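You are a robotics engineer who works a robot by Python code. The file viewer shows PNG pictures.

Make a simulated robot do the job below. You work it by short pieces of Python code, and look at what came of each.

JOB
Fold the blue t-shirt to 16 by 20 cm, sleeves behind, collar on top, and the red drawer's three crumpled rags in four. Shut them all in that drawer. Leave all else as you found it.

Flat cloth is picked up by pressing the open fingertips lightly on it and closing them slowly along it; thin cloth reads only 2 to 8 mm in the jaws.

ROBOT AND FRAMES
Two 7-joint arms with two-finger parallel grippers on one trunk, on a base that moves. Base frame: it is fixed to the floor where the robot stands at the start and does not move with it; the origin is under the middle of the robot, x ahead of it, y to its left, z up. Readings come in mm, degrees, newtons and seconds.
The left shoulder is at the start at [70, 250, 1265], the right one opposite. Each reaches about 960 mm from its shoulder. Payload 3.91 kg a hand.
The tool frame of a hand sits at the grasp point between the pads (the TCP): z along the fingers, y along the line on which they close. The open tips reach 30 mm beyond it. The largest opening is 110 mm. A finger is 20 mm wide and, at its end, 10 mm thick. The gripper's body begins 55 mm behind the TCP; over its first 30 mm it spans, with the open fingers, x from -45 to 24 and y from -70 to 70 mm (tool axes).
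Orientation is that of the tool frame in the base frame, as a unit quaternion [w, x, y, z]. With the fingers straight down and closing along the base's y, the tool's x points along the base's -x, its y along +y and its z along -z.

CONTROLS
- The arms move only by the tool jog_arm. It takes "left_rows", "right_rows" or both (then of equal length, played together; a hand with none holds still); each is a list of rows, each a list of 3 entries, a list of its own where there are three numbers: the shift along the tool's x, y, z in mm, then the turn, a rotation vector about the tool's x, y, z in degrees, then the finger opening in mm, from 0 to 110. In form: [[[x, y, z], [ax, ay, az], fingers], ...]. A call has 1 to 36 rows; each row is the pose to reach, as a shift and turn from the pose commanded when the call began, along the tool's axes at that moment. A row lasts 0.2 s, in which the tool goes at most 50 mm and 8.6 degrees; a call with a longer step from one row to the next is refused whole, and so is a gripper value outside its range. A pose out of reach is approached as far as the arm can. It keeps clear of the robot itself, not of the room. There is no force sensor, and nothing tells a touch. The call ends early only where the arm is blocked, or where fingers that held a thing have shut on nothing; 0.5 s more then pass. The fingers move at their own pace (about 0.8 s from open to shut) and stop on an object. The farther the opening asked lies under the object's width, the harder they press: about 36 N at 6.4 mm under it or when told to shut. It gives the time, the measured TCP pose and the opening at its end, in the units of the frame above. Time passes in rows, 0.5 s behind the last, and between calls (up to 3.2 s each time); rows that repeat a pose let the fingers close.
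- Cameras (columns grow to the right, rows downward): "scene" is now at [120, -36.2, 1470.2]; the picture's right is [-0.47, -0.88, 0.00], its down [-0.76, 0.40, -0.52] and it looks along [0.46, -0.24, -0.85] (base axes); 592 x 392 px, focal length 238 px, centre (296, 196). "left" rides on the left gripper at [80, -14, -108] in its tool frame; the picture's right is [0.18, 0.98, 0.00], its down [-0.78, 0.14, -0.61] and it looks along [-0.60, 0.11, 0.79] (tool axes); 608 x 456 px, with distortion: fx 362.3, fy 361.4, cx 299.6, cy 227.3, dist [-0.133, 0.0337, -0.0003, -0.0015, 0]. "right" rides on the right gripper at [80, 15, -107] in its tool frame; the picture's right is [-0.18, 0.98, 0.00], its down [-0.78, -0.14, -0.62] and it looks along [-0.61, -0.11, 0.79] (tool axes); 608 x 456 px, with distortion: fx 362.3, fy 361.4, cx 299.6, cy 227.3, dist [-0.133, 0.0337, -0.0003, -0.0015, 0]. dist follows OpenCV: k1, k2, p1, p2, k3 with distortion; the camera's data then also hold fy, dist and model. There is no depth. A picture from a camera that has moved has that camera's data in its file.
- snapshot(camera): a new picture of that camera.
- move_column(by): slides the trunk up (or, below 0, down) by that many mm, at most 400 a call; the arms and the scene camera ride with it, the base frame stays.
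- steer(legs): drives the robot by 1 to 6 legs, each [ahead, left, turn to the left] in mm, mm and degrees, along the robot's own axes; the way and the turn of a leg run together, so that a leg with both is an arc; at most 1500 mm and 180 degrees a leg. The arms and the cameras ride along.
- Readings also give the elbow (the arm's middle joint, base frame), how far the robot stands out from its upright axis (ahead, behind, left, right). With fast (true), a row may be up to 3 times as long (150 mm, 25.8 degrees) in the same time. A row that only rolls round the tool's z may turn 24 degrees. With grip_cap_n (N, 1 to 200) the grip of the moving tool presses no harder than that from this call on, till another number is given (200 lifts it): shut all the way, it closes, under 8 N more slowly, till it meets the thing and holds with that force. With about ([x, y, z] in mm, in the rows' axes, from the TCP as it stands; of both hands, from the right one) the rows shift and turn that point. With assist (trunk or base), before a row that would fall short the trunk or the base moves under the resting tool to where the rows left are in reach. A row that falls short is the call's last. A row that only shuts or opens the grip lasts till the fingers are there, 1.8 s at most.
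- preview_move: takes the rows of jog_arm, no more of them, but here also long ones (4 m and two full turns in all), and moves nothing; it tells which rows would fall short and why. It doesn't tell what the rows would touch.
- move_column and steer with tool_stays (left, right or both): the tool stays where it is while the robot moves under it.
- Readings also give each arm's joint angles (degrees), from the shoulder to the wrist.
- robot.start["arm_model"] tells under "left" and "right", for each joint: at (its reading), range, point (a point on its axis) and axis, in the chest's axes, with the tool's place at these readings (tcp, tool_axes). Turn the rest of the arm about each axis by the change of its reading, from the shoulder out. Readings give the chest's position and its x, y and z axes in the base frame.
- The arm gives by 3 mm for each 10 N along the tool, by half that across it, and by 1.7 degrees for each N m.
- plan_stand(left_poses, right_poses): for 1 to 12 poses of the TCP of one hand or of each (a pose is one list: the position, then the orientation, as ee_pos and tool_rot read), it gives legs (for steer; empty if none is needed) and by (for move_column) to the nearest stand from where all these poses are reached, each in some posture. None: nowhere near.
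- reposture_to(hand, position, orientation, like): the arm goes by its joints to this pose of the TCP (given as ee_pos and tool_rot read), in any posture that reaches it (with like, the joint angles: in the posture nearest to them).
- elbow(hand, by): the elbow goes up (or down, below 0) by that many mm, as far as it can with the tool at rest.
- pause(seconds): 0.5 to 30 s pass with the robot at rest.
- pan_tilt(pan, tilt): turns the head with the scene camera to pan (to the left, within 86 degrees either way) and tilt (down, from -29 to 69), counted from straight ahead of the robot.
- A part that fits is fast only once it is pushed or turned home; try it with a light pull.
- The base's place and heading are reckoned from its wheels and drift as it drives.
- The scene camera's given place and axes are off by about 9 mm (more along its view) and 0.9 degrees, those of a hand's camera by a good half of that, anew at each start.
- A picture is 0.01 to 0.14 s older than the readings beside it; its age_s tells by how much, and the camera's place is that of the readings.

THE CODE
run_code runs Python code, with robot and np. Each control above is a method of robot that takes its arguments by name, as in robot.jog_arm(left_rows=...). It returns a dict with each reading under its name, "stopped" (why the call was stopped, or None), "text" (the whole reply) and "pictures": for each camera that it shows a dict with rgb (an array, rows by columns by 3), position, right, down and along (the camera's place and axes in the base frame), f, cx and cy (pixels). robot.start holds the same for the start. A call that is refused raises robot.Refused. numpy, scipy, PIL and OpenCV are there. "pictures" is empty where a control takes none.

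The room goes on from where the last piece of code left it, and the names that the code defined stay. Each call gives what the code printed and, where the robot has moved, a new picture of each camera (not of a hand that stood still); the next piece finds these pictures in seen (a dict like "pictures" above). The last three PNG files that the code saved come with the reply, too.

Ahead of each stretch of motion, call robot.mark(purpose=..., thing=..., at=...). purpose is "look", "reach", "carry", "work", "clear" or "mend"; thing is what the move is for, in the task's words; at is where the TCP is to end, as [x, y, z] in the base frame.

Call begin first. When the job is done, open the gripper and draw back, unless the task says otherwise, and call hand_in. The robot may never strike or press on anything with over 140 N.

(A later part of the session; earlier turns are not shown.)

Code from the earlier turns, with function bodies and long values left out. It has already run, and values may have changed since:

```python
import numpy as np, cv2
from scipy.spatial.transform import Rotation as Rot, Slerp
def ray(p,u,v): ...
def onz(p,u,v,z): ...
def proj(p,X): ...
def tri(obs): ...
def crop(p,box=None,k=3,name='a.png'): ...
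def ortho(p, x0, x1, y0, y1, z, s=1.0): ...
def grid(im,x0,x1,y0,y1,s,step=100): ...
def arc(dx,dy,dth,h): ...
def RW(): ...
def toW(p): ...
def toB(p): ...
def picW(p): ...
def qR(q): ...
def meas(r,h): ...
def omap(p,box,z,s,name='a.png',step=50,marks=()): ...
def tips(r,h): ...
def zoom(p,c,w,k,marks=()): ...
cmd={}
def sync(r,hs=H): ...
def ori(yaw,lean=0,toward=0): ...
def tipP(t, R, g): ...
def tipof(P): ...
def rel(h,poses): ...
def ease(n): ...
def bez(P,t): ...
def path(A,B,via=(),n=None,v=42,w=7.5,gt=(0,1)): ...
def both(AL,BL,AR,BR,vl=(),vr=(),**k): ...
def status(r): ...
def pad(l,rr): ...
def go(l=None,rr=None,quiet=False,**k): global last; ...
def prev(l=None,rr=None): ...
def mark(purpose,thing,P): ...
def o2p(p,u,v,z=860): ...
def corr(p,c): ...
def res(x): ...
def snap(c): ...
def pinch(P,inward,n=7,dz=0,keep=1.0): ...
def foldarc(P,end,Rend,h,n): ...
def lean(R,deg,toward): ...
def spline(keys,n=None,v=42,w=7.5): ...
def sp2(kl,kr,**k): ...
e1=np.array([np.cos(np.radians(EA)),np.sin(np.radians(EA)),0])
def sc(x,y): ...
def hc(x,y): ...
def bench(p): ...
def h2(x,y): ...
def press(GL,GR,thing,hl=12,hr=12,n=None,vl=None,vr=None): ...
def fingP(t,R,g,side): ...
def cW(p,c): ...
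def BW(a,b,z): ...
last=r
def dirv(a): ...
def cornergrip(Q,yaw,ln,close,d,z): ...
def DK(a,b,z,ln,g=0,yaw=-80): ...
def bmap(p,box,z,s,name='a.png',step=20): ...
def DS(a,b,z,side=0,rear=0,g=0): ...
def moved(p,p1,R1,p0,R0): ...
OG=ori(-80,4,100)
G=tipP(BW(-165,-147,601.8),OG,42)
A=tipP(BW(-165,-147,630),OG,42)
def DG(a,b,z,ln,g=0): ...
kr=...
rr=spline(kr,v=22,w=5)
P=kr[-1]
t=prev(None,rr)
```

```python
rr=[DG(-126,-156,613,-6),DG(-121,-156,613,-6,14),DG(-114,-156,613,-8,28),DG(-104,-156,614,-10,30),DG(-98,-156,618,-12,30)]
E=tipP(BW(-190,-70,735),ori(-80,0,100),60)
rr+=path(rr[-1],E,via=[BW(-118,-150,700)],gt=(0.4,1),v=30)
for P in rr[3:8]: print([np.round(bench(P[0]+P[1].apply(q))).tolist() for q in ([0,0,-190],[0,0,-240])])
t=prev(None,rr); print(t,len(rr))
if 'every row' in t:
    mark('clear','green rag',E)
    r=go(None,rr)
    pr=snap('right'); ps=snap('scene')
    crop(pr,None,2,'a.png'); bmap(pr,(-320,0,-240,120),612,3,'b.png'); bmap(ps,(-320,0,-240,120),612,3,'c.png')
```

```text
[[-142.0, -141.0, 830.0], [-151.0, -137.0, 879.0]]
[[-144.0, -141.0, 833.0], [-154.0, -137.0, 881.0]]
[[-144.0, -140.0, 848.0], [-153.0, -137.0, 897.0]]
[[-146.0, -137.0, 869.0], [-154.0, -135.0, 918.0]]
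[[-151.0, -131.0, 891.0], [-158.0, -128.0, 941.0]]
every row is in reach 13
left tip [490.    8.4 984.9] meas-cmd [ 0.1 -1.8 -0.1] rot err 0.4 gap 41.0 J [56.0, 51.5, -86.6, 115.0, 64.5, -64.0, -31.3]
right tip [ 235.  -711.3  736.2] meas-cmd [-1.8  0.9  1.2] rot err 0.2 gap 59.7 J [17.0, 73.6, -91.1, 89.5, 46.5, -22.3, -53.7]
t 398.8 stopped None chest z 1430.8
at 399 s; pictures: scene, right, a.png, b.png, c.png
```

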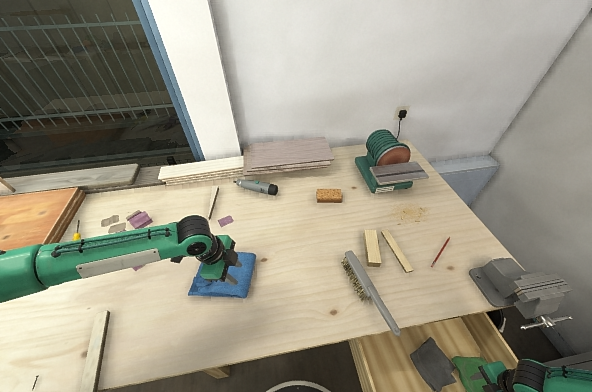

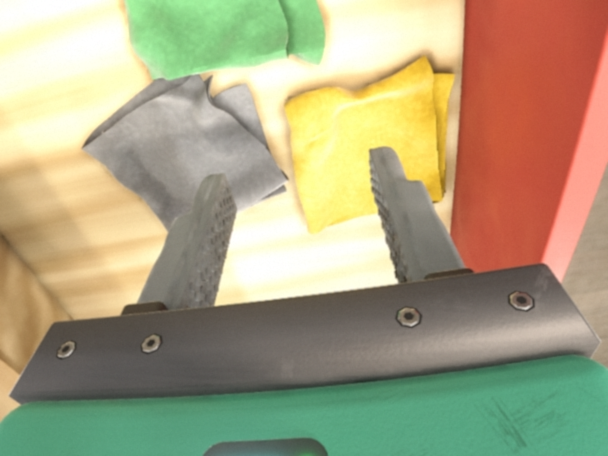

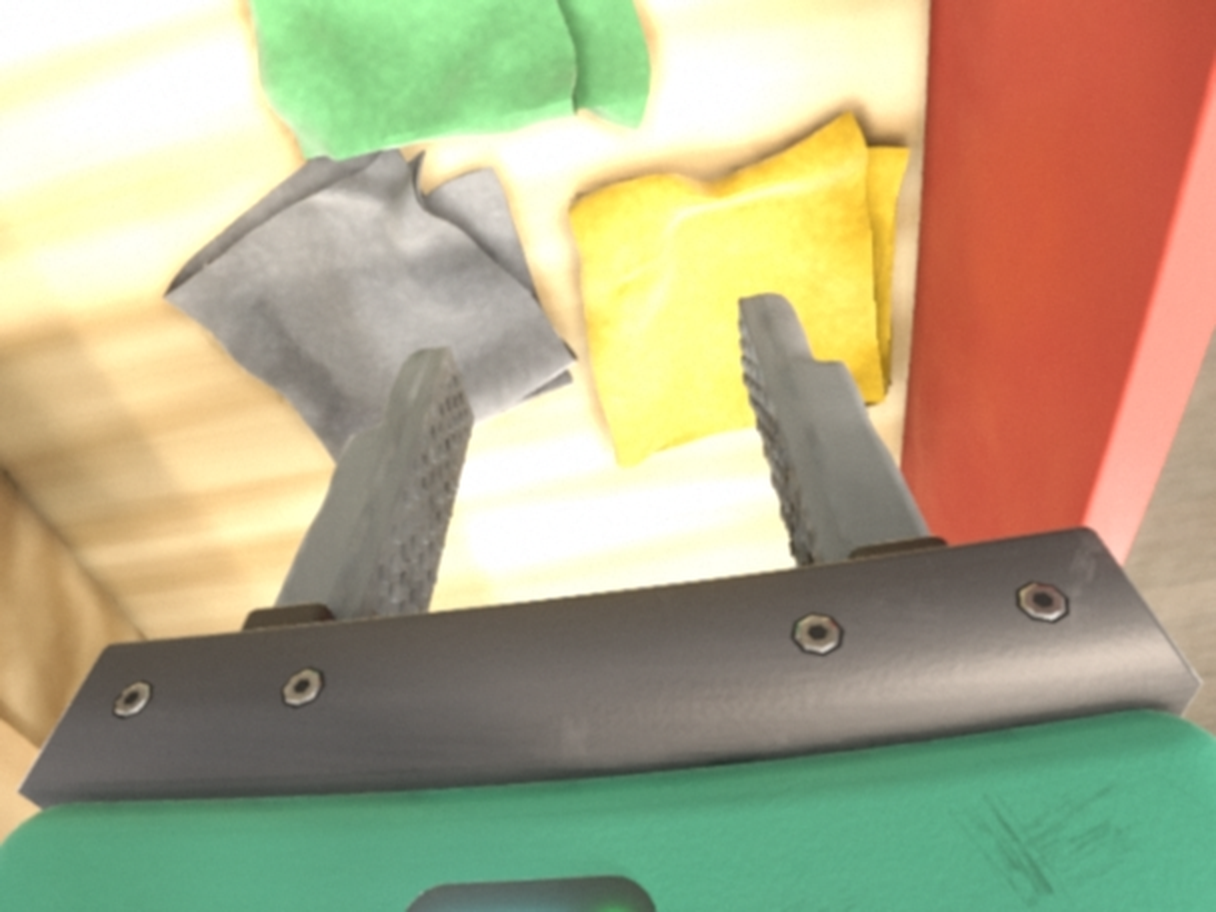

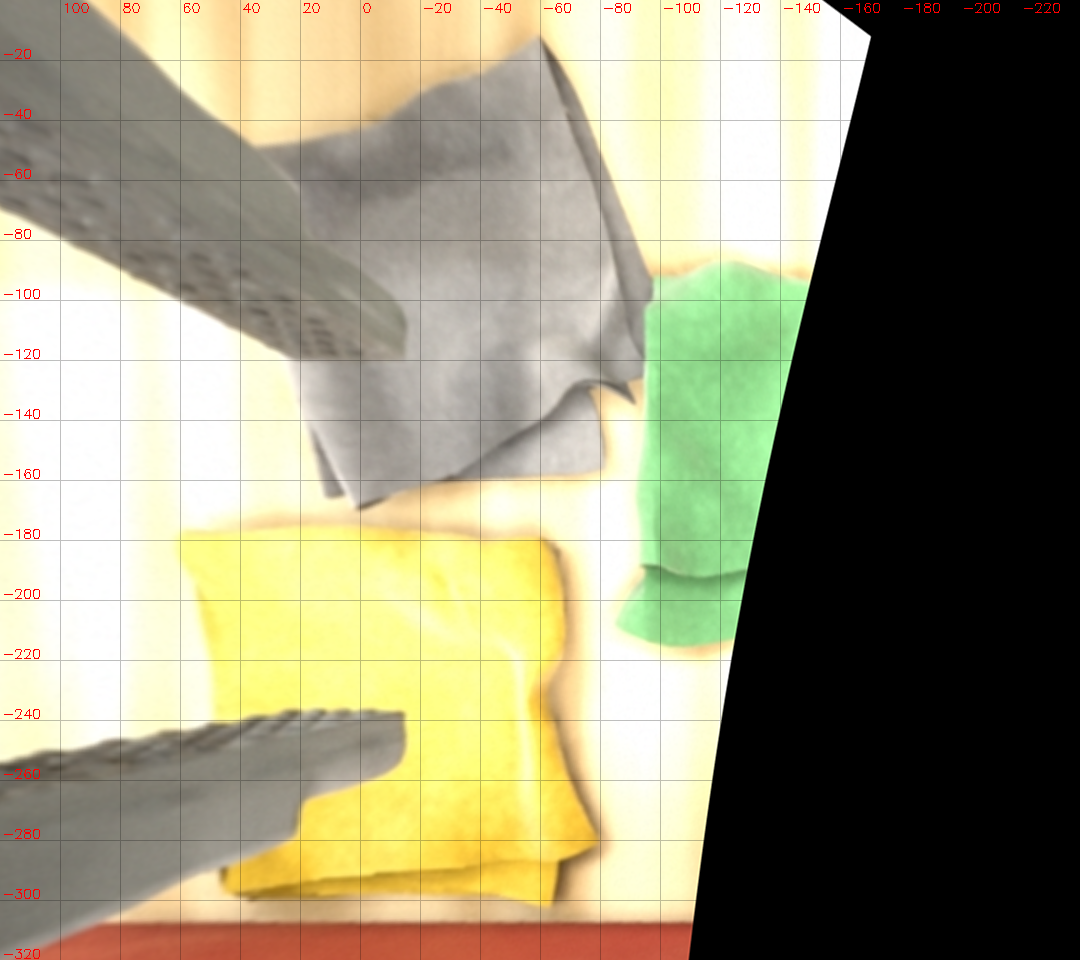

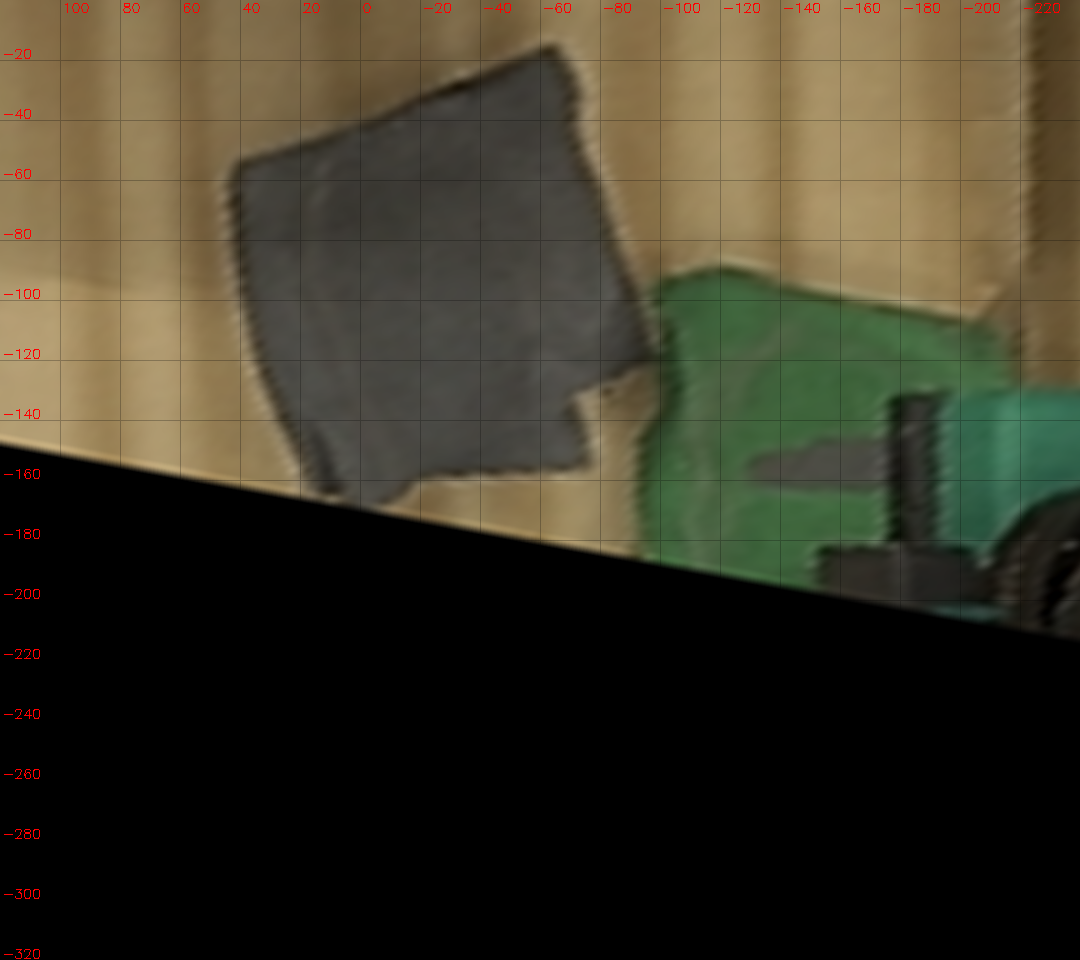

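```python
print({k:last[k] for k in last if k not in('pictures','text')})
C0=np.array([24,-164,0.])
def pair(c,lead,z,sep=108,lnL=4,lnR=12,back=0,g=0):
    """c: centre of the two grips, lead: drag direction (deg); back: lean against the drag direction"""
    s=np.r_[dirv(lead+90),0]; c=np.r_[c[0],c[1],z]
    return (tipP(c+s*sep/2,lean(ori(lead+90,lnL,lead+90),back,lead+180),g),tipP(c-s*sep/2,lean(ori(lead-90,lnR,lead-90),back,lead+180),g))
def virt(P,th,dz,d=(0,0)):
    Q=Rot.from_euler('z',-th,degrees=True); return (Q.apply(P[0]-C0-np.r_[d,0])+C0-[0,0,dz],Q*P[1],P[2])
K=[pair((545,10),-96,920),pair((545,10),-96,856),pair((535,-10),-96,1000),pair((520,-100),-80,1130),pair((490,-290),-50,1140),pair((390,-460),-20,1135),pair((240,-510),0,1020),
   pair(BW(-275,144,0),10,860,lnL=0),pair(BW(-260,144,0),10,800,lnL=0),pair(BW(-170,144,0),10,700,lnL=0),pair(BW(-70,144,0),10,620,lnL=0,back=15)]
up=tipP([250,-600,930],ori(-110),50); up2=tipP([380,-250,1000],ori(-150),50)
for th,dz,d in [(-30,-30,(0,0)),(-38,-30,(0,0)),(-38,-70,(0,0)),(-45,-60,(0,0)),(-38,-60,(-40,0)),(-45,-60,(-20,40))]:
    l=[cmd['left'],tipP([560,60,985],ori(40,10,40),40)]+[virt(k[0],th,dz,d) for k in K]; rr=[up,up2]+[virt(k[1],th,dz,d) for k in K]
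    try: print(th,dz,d,prev(l,rr))
    except Exception as ex: print(th,dz,ex)
```

```text
{'stopped': None, 'time_s': 398.8, 'left_ee_pos': [901.3, 310.4, 1013.9], 'left_tool_rot': [0.088, 0.877, 0.464, -0.092], 'left_finger_gap': 41.0, 'left_joint angles': [56.0, 51.5, -86.6, 115.0, 64.5, -64.0, -31.3], 'left_elbow': [922.9, 718.0, 1284.0], 'right_ee_pos': [334.1, -210.6, 766.2], 'right_tool_rot': [0.0, -0.586, 0.811, 0.001], 'right_finger_gap': 59.7, 'right_joint angles': [17.0, 73.6, -91.1, 89.5, 46.5, -22.3, -53.7], 'right_elbow': [206.8, -236.1, 1305.0], "right joints allow a turn about the tool's z of": [350.0, -170.0], 'trunk travel left (down, up)': [-865.0, 75.0], 'robot x, y, heading': [407.2, 371.5, -28.0], 'stands out': [520.0, 290.0, 620.0, 690.0], 'chest position': [409.9, 367.0, 1430.8], 'chest axes': [[0.882, -0.4713, -0.0023], [0.4713, 0.882, 0.0008], [0.0016, -0.0018, 1.0]], 'head pan, tilt': [0.0, 45.9]}
-30 -30 (0, 0) right hand would fall short: row 3, 4, 5, 6 (row 3: the arm would meet the robot's body; short by 119.0 mm and 4.0 degrees; another posture of the arm reaches the last pose; with assist the robot looks for a place from which the rows are in reach)
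-38 -30 (0, 0) right hand would fall short: row 3, 4, 5, 6 (row 3: the arm would meet the robot's body; short by 177.0 mm and 5.0 degrees; another posture of the arm reaches the last pose; with assist the robot looks for a place from which the rows are in reach)
-38 -70 (0, 0) right hand would fall short: row 3, 4, 5, 6 (row 3: the arm would meet the robot's body; short by 166.0 mm and 5.0 degrees; another posture of the arm reaches the last pose; with assist the robot looks for a place from which the rows are in reach)
-45 -60 (0, 0) right hand would fall short: row 3, 4, 5, 6, 7 (row 3: the arm would meet the robot's body; short by 211.0 mm and 6.0 degrees; another posture of the arm reaches the last pose; with assist the robot looks for a place from which the rows are in reach)
-38 -60 (-40, 0) right hand would fall short: row 3, 4, 5, 6 (row 3: the arm would meet the robot's body; short by 185.0 mm and 5.0 degrees; another posture of the arm reaches the last pose; with assist the robot looks for a place from which the rows are in reach)
-45 -60 (-20, 40) right hand would fall short: row 3, 4, 5, 6 (row 3: the arm would meet the robot's body; short by 184.0 mm and 5.0 degrees; another posture of the arm reaches the last pose; with assist the robot looks for a place from which the rows are in reach)
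at 399 s; pictures: scene
```

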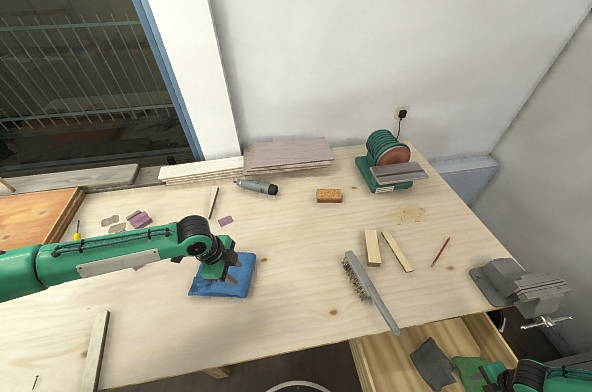

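```python
K1=[pair((545,10),-96,920),pair((545,10),-96,856),pair((535,-10),-96,1000),pair((520,-70),-70,1120),pair((500,-130),-40,1145)]
l=[cmd['left'],tipP([560,60,985],ori(40,10,40),40)]+[k[0] for k in K1]; rr=[up,up2]+[k[1] for k in K1]
print('table',prev(l,rr))
for th,dz in [(-25,0),(-30,0),(-35,0),(-40,0),(-30,-40),(-35,-40)]:
    Q=Rot.from_euler('z',th,degrees=True); c=Q.apply(np.array([500,-130,0])-C0)+C0
    K2=[pair((330,-480),-40,1130),pair((230,-515),-10,1020),pair(BW(-275,144,0),10,860,lnL=0),pair(BW(-260,144,0),10,800,lnL=0),pair(BW(-170,144,0),10,700,lnL=0),pair(BW(-70,144,0),10,620,lnL=0,back=15)]
    l2=l+[virt(k[0],th,dz) for k in K2]; r2=rr+[virt(k[1],th,dz) for k in K2]
    try: print(th,dz,c,prev(l2,r2))
    except Exception as ex: print(th,dz,ex)
```

```text
table every row is in reach
-25 0 [ 469.8 -334.4    0. ] left hand would fall short: row 10, 11, 12, 13 (row 10: the arm would meet the robot's body; short by 29.0 mm and 3.0 degrees; the last pose is in reach with the trunk moved by -100.0 mm; with assist the robot looks for a place from which the rows are in reach)
-30 0 [ 453.2 -372.6    0. ] left hand would fall short: row 13 (row 13: the arm would meet the robot's body; short by 45.0 mm and 5.0 degrees; the last pose is in reach with the trunk moved by -50.0 mm; with assist the robot looks for a place from which the rows are in reach)
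-35 0 [ 433.4 -409.2    0. ] every row is in reach
-40 0 [ 410.5 -443.9    0. ] every row is in reach
-30 -40 [ 453.2 -372.6    0. ] every row is in reach
-35 -40 [ 433.4 -409.2    0. ] every row is in reach
at 399 s; pictures: scene
```

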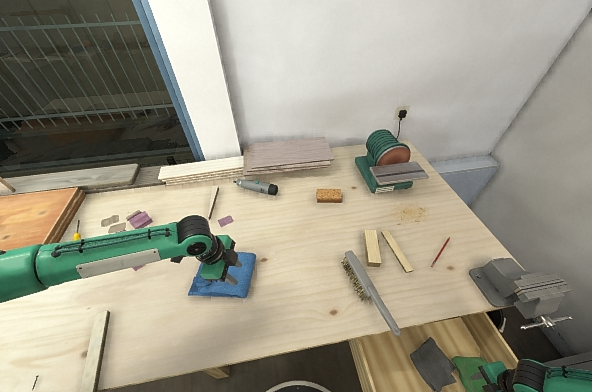

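```python
HL,HR=pair((546,8),-96,935,g=56)
kr=[cmd['right'],tipP([255,-610,870],ori(-90),56),tipP([335,-440,990],ori(-120,4,0),56),tipP([430,-190,995],ori(-165,6,174),56),HR]
rr=spline(kr,v=42)
l=[cmd['left']]*4+path(cmd['left'],HL,via=[[600,30,1000]],n=len(rr)-8)
t=prev(l,rr); print(t,len(rr))
if 'every row' in t:
    mark('reach','blue t-shirt',HR)
    r=go(l,rr)
    pr=snap('right'); ps=snap('scene'); pl=snap('left')
    omap(pr,(430,670,-70,210),862,3.5,'a.png',step=20)
    omap(pl,(430,670,-70,210),862,3.5,'b.png',step=20)
    omap(ps,(430,670,-70,210),862,3.5,'c.png',step=20)
```

```text
every row is in reach 26
left tip [599.6   2.8 934. ] meas-cmd [-0.1  0.5 -1. ] rot err 0.1 gap 55.9 J [66.3, 32.5, -96.6, 86.2, 73.3, -72.5, -128.6]
right tip [492.3  13.4 935.5] meas-cmd [ 0.1 -0.1  0.6] rot err 0.4 gap 56.6 J [37.6, -8.5, -73.8, 78.8, 21.8, -95.5, 80.4]
t 405.4 stopped None chest z 1430.5
at 405 s; pictures: scene, right, left, a.png, b.png, c.png
```

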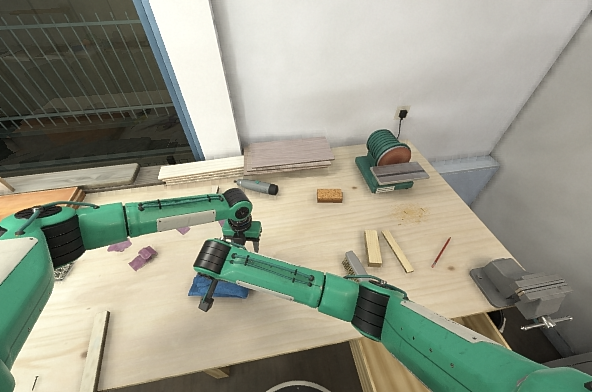

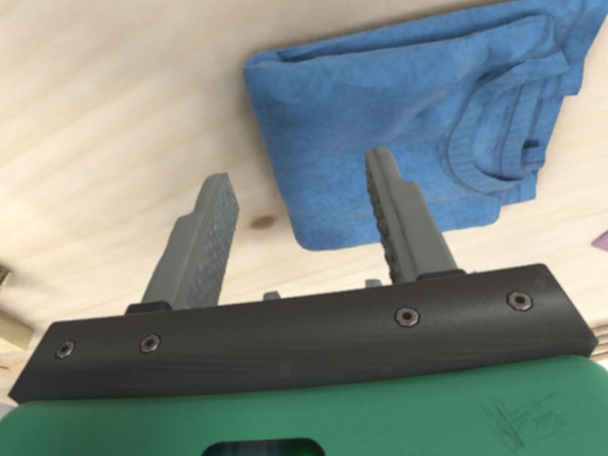

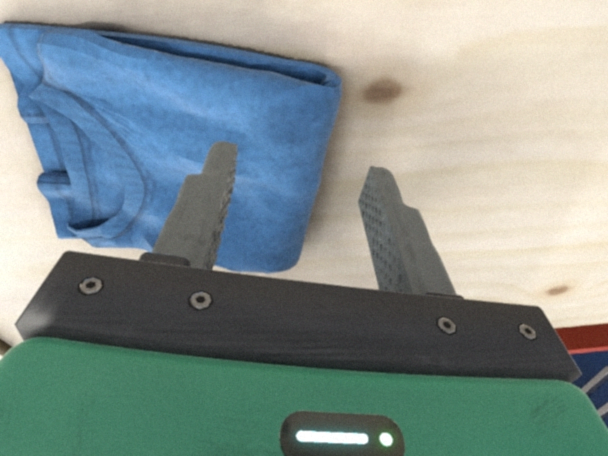

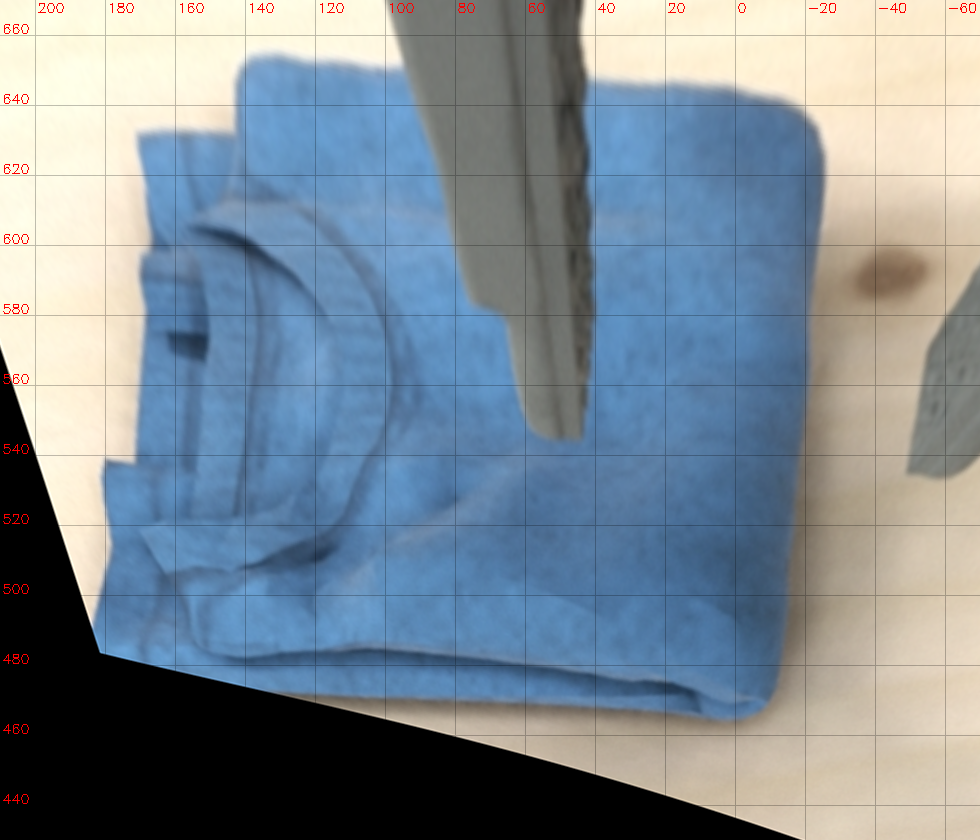

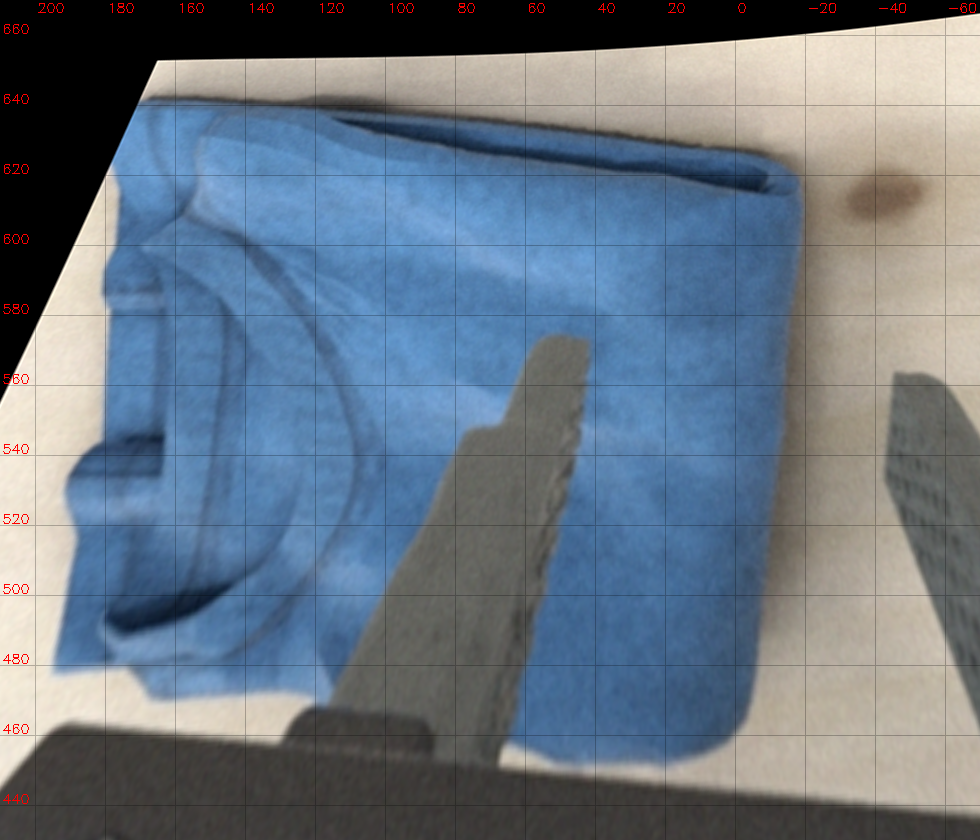

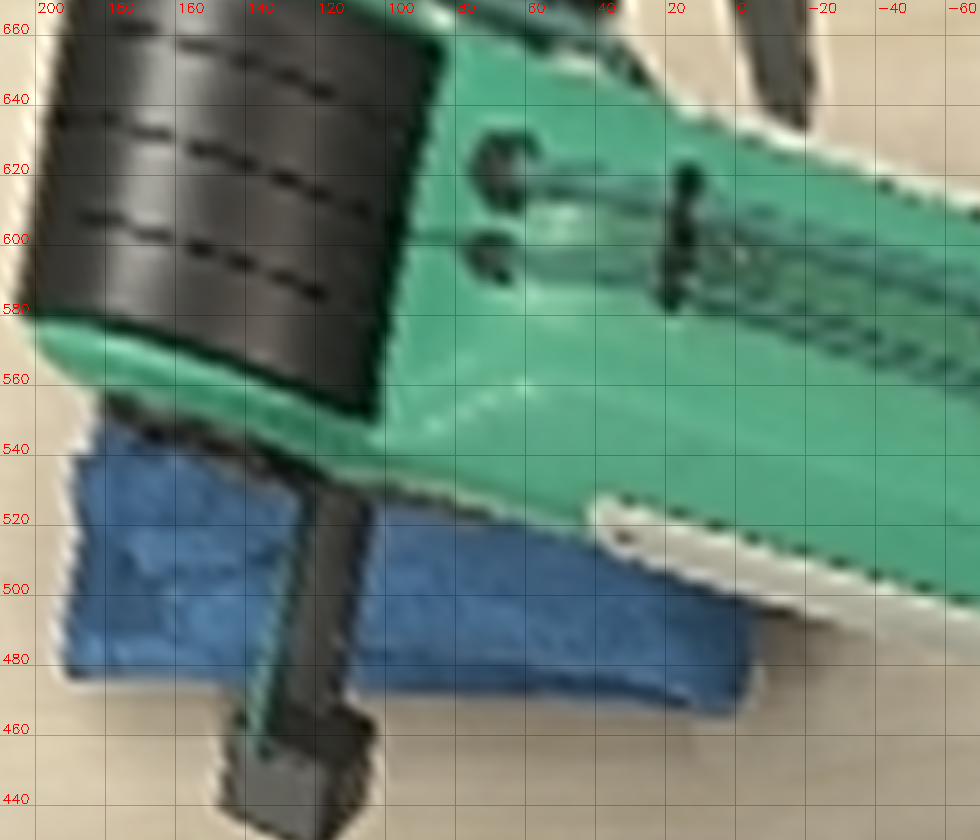

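```python
nin=dirv(84)
cL=np.array([596.5,-16.5])+nin*(23-7); cR=np.array([490.5,-13.5])+nin*(23-7)
OLs=lean(ori(-6,5,-6),8,-96); ORs=lean(ori(174,10,174),8,-96)
GL=tipP([cL[0],cL[1],855.5],OLs,46); GR=tipP([cR[0],cR[1],853.2],ORs,46)
AL=tipP([cL[0],cL[1],892],OLs,46); AR=tipP([cR[0],cR[1],892],ORs,46)
l,rr=both(cmd['left'],AL,cmd['right'],AR,n=3,gt=(0,0.4))
l2,r2=both(AL,GL,AR,GR,n=4); l+=l2; rr+=r2
t=prev(l,rr); print(t)
if 'every row' in t:
    mark('reach','blue t-shirt',GR)
    r=go(l,rr)
    pr=snap('right'); pl=snap('left')
    crop(pl,(100,30,450,280),3,'a.png'); crop(pr,(170,30,520,280),3,'b.png')
```

```text
every row is in reach
left tip [598.   -0.6 857.5] meas-cmd [-0.1 -0.2  2. ] rot err 0.4 gap 45.9 J [62.3, 24.1, -101.5, 74.6, 68.0, -72.1, -126.9]
right tip [491.7   1.8 854.3] meas-cmd [-0.6 -0.6  1. ] rot err 0.2 gap 45.7 J [32.3, -3.8, -73.6, 74.6, 21.5, -78.3, 77.8]
t 407.3 stopped None chest z 1430.4
at 407 s; pictures: scene, right, left, a.png, b.png
```

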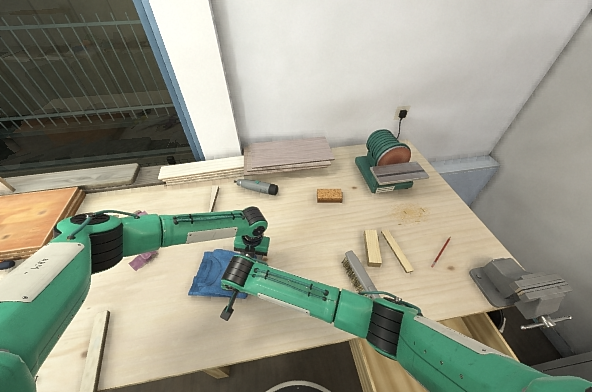

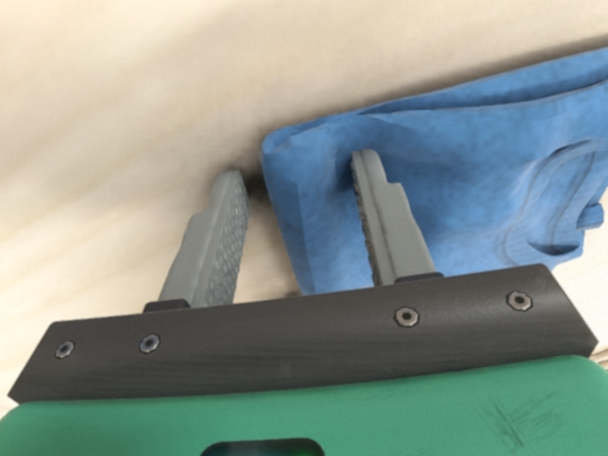

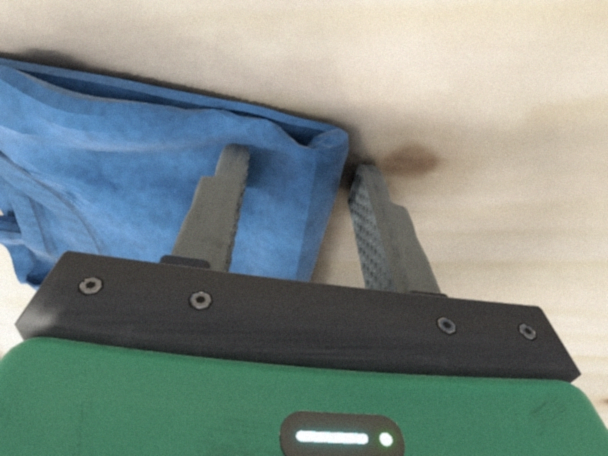

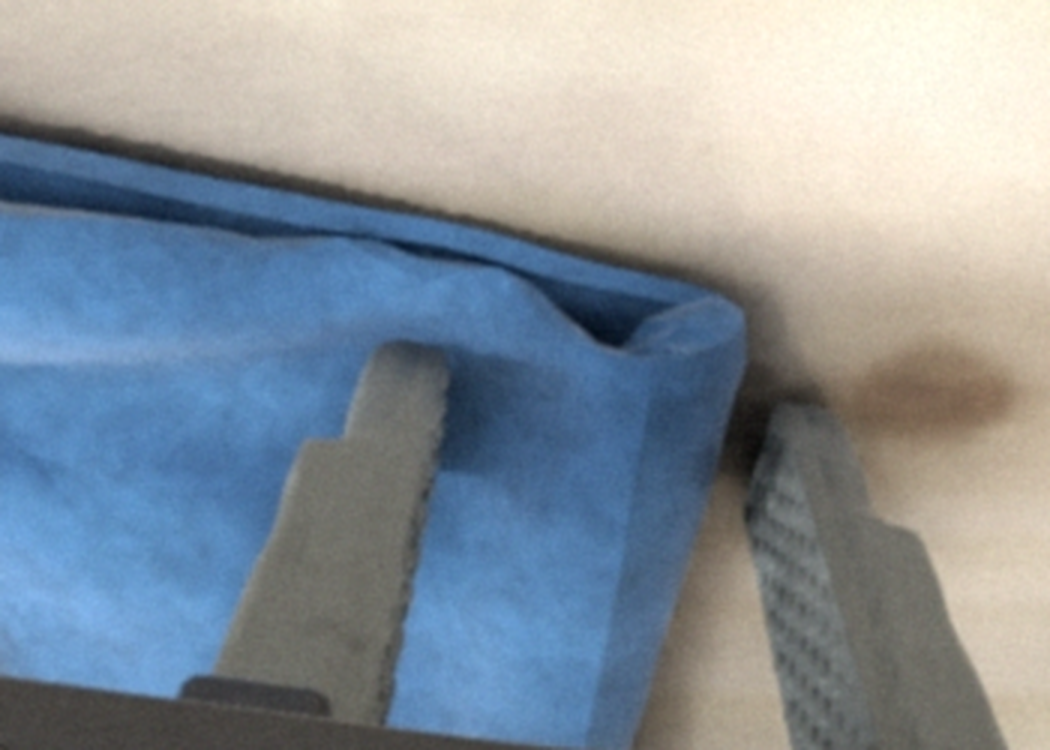

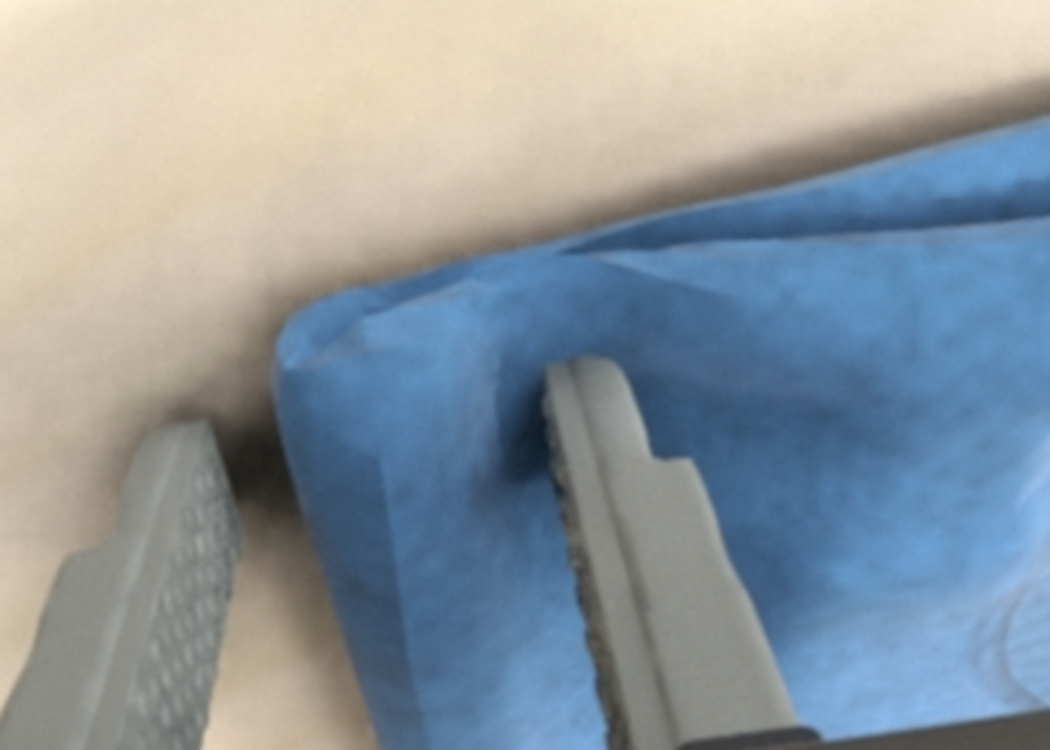

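```python
GL2=tipP(tipof(GL)+[0,0,-1.5],GL[1],46); GR2=tipP(tipof(GR)+[0,0,-2.5],GR[1],46)
def scoop(P,gend=9,n=9):
    t=tipof(P); out=[P]
    for i in range(1,n+1):
        g=P[2]*(1-i/n); out.append(tipP(t+np.r_[nin*(P[2]-max(g,gend))/2,0],P[1],g))
    return out+[out[-1]]
l,rr=scoop(GL2),scoop(GR2)
t=prev(l,rr); print(t)
if 'every row' in t:
    r=go(l,rr)
    pr=snap('right'); pl=snap('left')
    crop(pl,(100,30,450,280),3,'a.png'); crop(pr,(170,30,520,280),3,'b.png')
```

```text
every row is in reach
left tip [599.6  15.1 859.2] meas-cmd [-0.5 -2.8  5.2] rot err 0.3 gap 8.7 J [62.3, 25.9, -101.1, 74.9, 68.3, -71.6, -128.4]
right tip [494.4  18.9 855.2] meas-cmd [ 0.3 -2.   4.5] rot err 0.1 gap 7.7 J [32.8, -6.6, -73.2, 71.1, 21.5, -77.7, 77.4]
t 409.6 stopped None chest z 1430.1
at 410 s; pictures: scene, right, left, a.png, b.png
```

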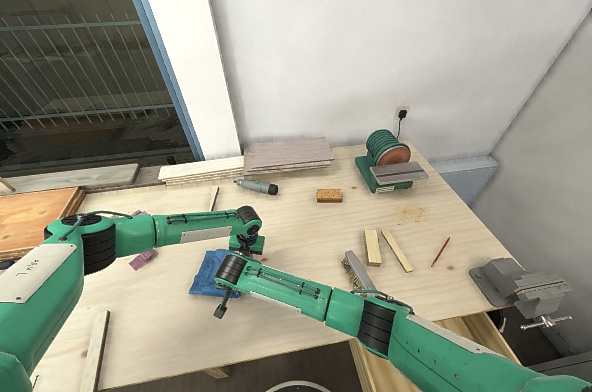

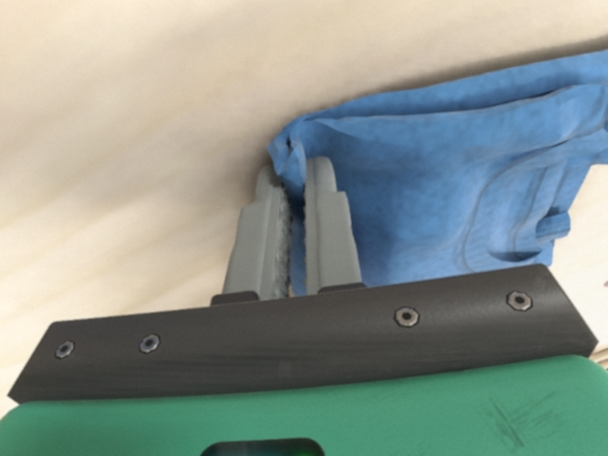

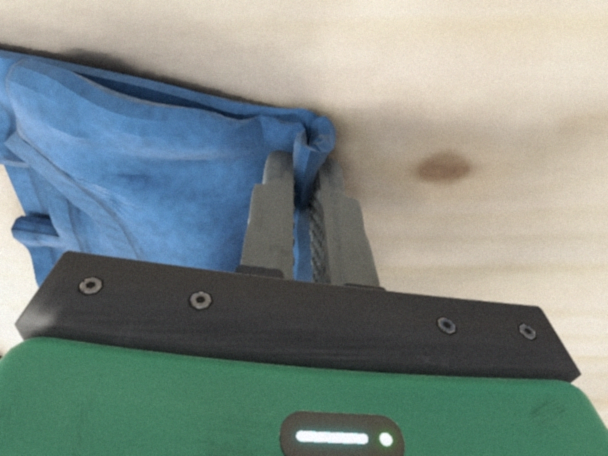

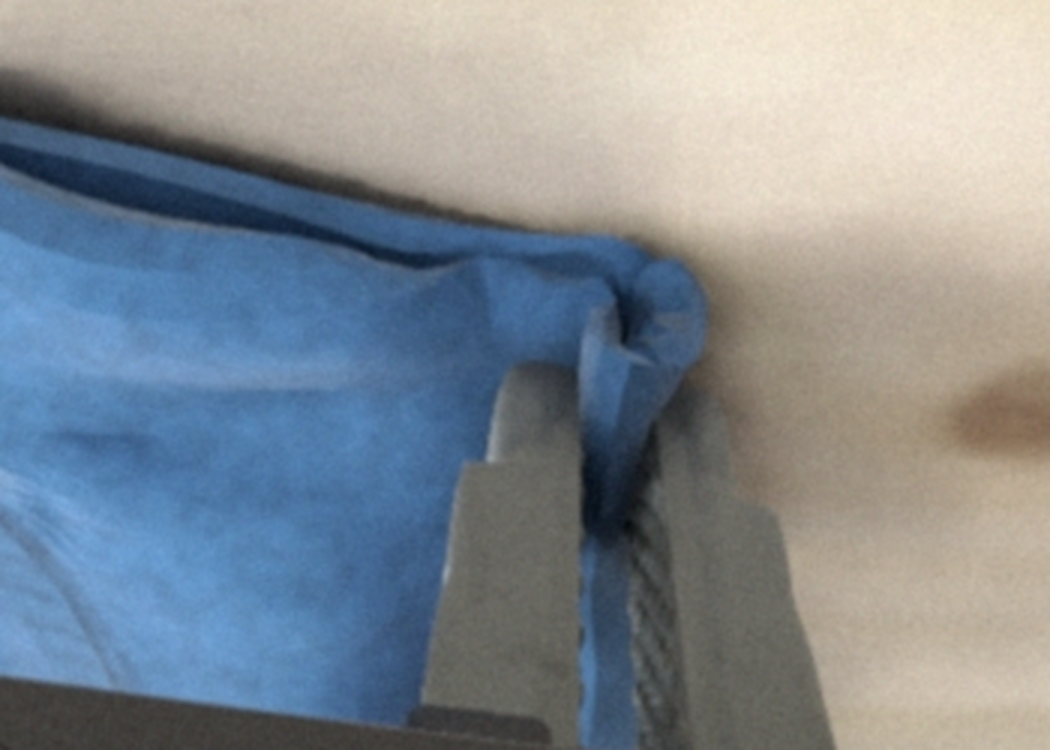

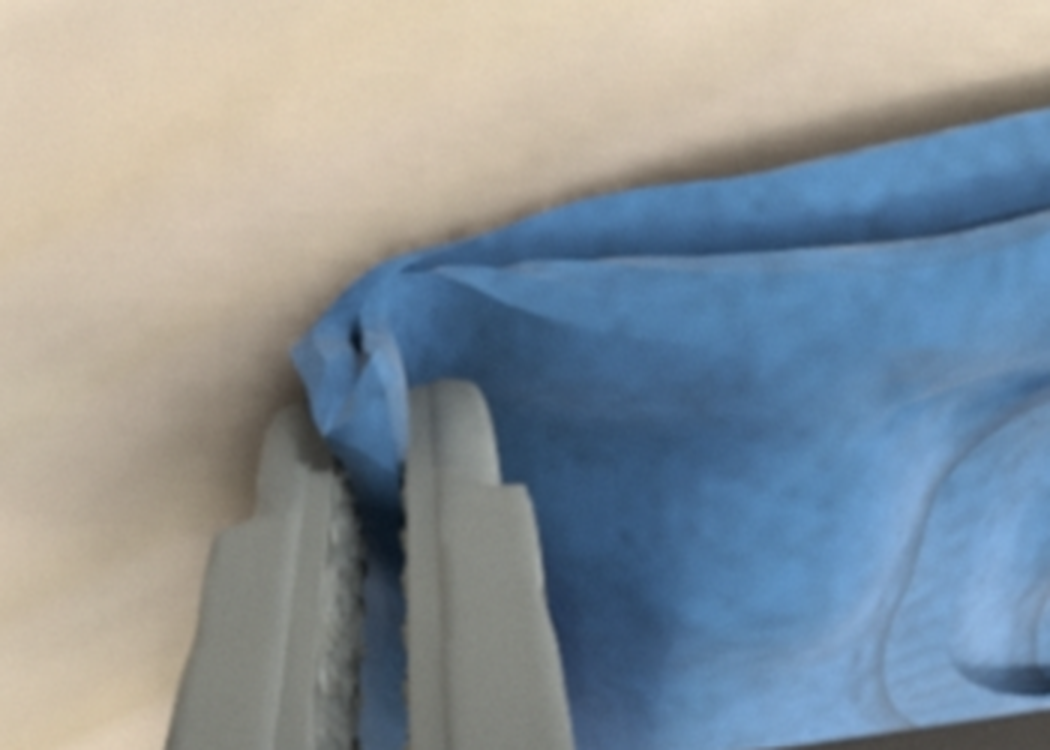

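```python
SEP=106
def pairL(c,lead,z,skew=0,**k):
    L,Rr=pair(c,lead,z,sep=SEP,**k); s=np.r_[dirv(lead),0]
    return tipP(tipof(L)-s*skew/2,L[1],0),tipP(tipof(Rr)+s*skew/2,Rr[1],0)
print(tipof(cmd['left']),tipof(cmd['right']))
K=[pairL((547,22),-96,900,skew=7,lnL=5,lnR=10,back=-8),pairL((545,15),-96,990,skew=6,lnL=5,lnR=10,back=-4),pairL((535,-25),-90,1085,skew=5,lnL=5,lnR=10)]
print(tipof(K[0][0]),tipof(K[0][1]))
l,rr=sp2([cmd['left']]+[k[0] for k in K],[cmd['right']]+[k[1] for k in K],v=26)
t=prev(l,rr); print(t,len(l))
if 'every row' in t:
    mark('carry','blue t-shirt',K[-1][1])
    r=go(l,rr)
    pr=snap('right'); pl=snap('left'); ps=snap('scene')
    crop(pl,(130,0,480,280),3,'a.png'); crop(pr,(130,0,480,280),3,'b.png'); crop(ps,(160,170,340,330),6,'c.png')
```

```text
[600.1  17.8 854. ] [494.1  20.8 850.7]
[600.1  19.9 900. ] [493.9  24.1 900. ]
every row is in reach 12
left tip [ 588.3  -23.  1084.1] meas-cmd [ 0.4 -0.7 -0.9] rot err 0.3 gap 7.7 J [77.9, 34.8, -92.1, 98.4, 83.0, -85.0, -116.1]
right tip [ 482.2  -27.9 1085.4] meas-cmd [ 0.3 -0.3  0.4] rot err 0.3 gap 6.8 J [51.1, -2.6, -72.4, 98.8, 40.7, -110.3, 84.2]
t 415.5 stopped None chest z 1429.8
at 416 s; pictures: scene, right, left, a.png, b.png, c.png
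```

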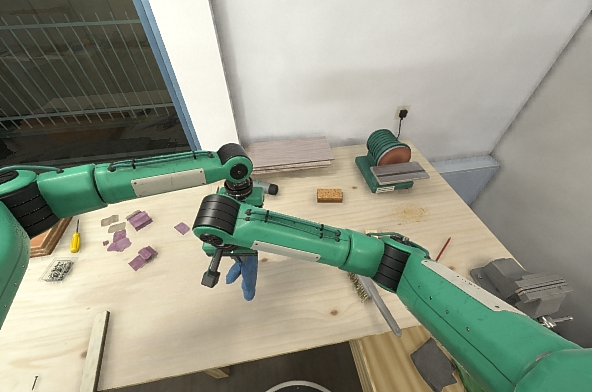

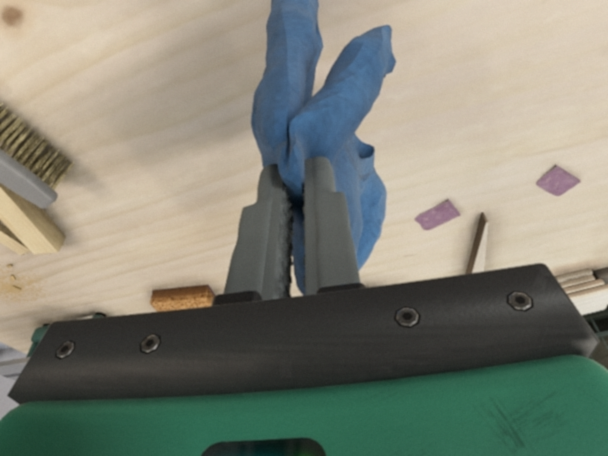

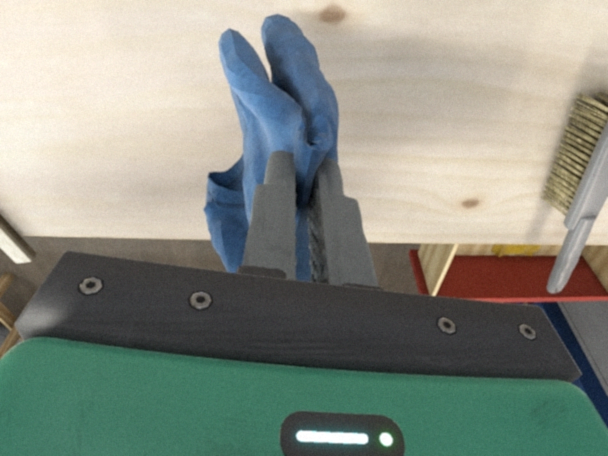

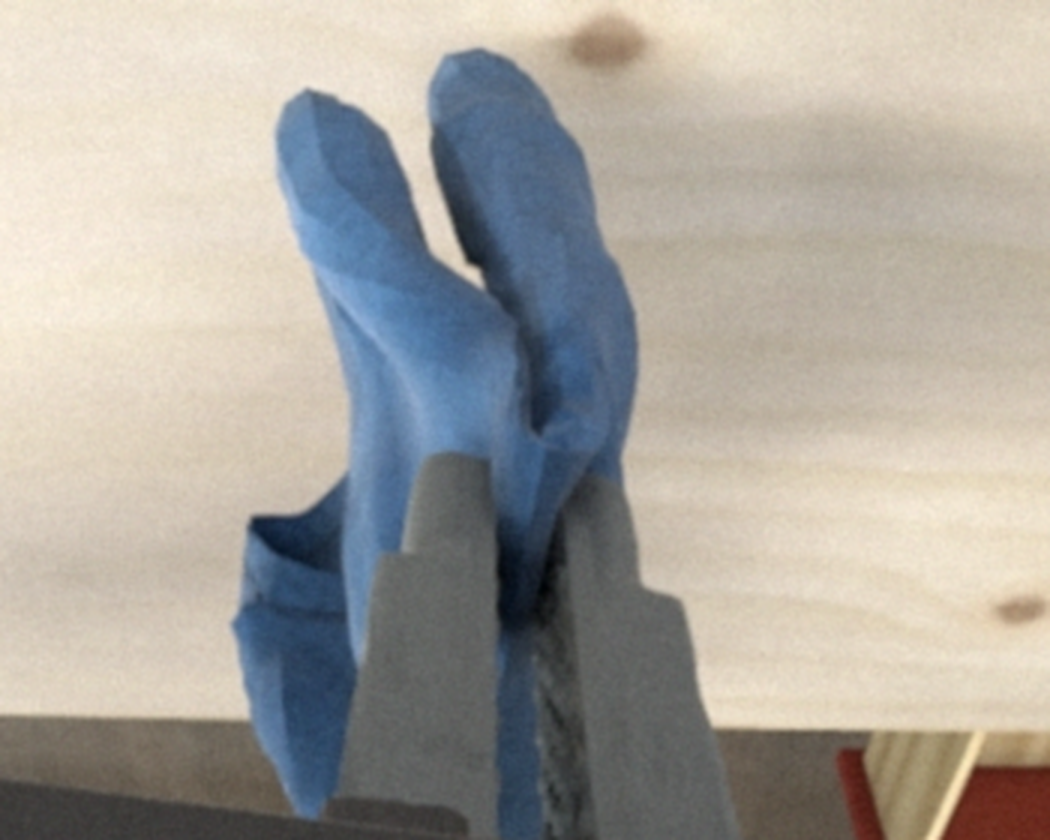

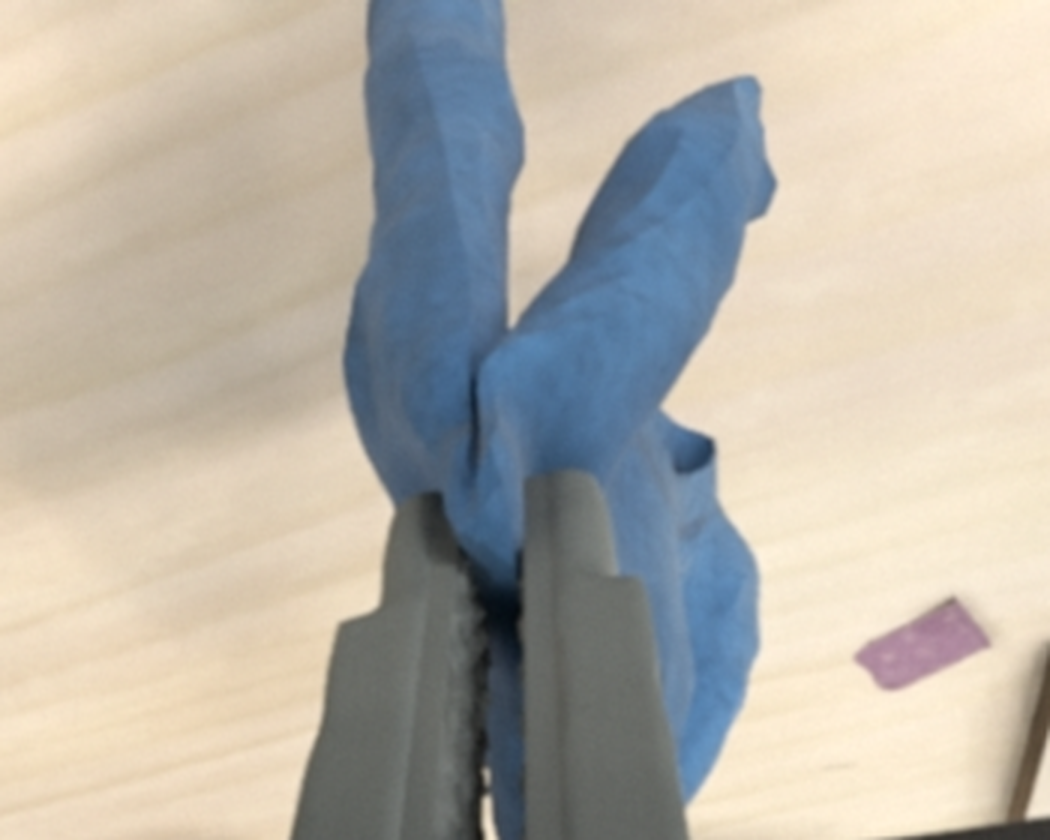

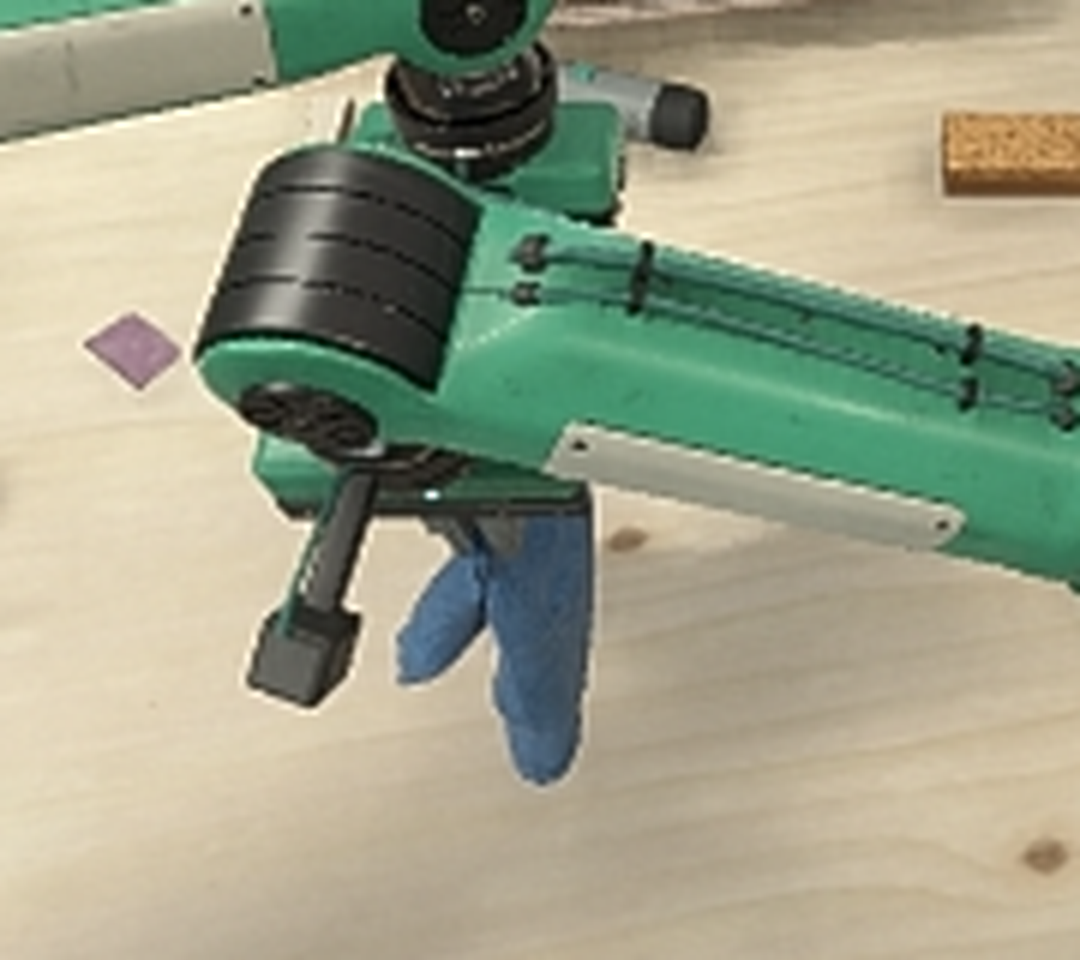

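```python
for z in (890,905,920,935):
    print(z,'near bottom-half (scene)',onz(ps,250.5,300.5,z),'far bottom-half (left)',onz(pl,277,15,z),'near top-half',onz(ps,228,283.5,z),onz(pr,383,26,z),'far top',onz(pl,231,29,z))
print(tri([(ps,228,283.5),(pr,383,26)]))
X=onz(ps,250.5,300.5,910); print(proj(pr,X))
```

```text
890 near bottom-half (scene) [447.9 -22.8 890. ] far bottom-half (left) [609.7   2.5 890. ] near top-half [502.4  57.4 890. ] [495.7  45.2 890. ] far top [592.4  38.9 890. ]
905 near bottom-half (scene) [442.5 -25.7 905. ] far bottom-half (left) [612.8   2.  905. ] near top-half [495.9  52.9 905. ] [490.3  42.4 905. ] far top [596.4  36.7 905. ]
920 near bottom-half (scene) [437.  -28.6 920. ] far bottom-half (left) [615.9   1.5 920. ] near top-half [489.4  48.5 920. ] [484.8  39.5 920. ] far top [600.3  34.5 920. ]
935 near bottom-half (scene) [431.6 -31.4 935. ] far bottom-half (left) [619.   1. 935.] near top-half [482.9  44.  935. ] [479.4  36.7 935. ] far top [604.2  32.3 935. ]
(array([456.7,  25.4, 996.8]), [0.6, 0.6])
[[284.2 -24.3]]
at 416 s; pictures: none, as the robot has not moved
```

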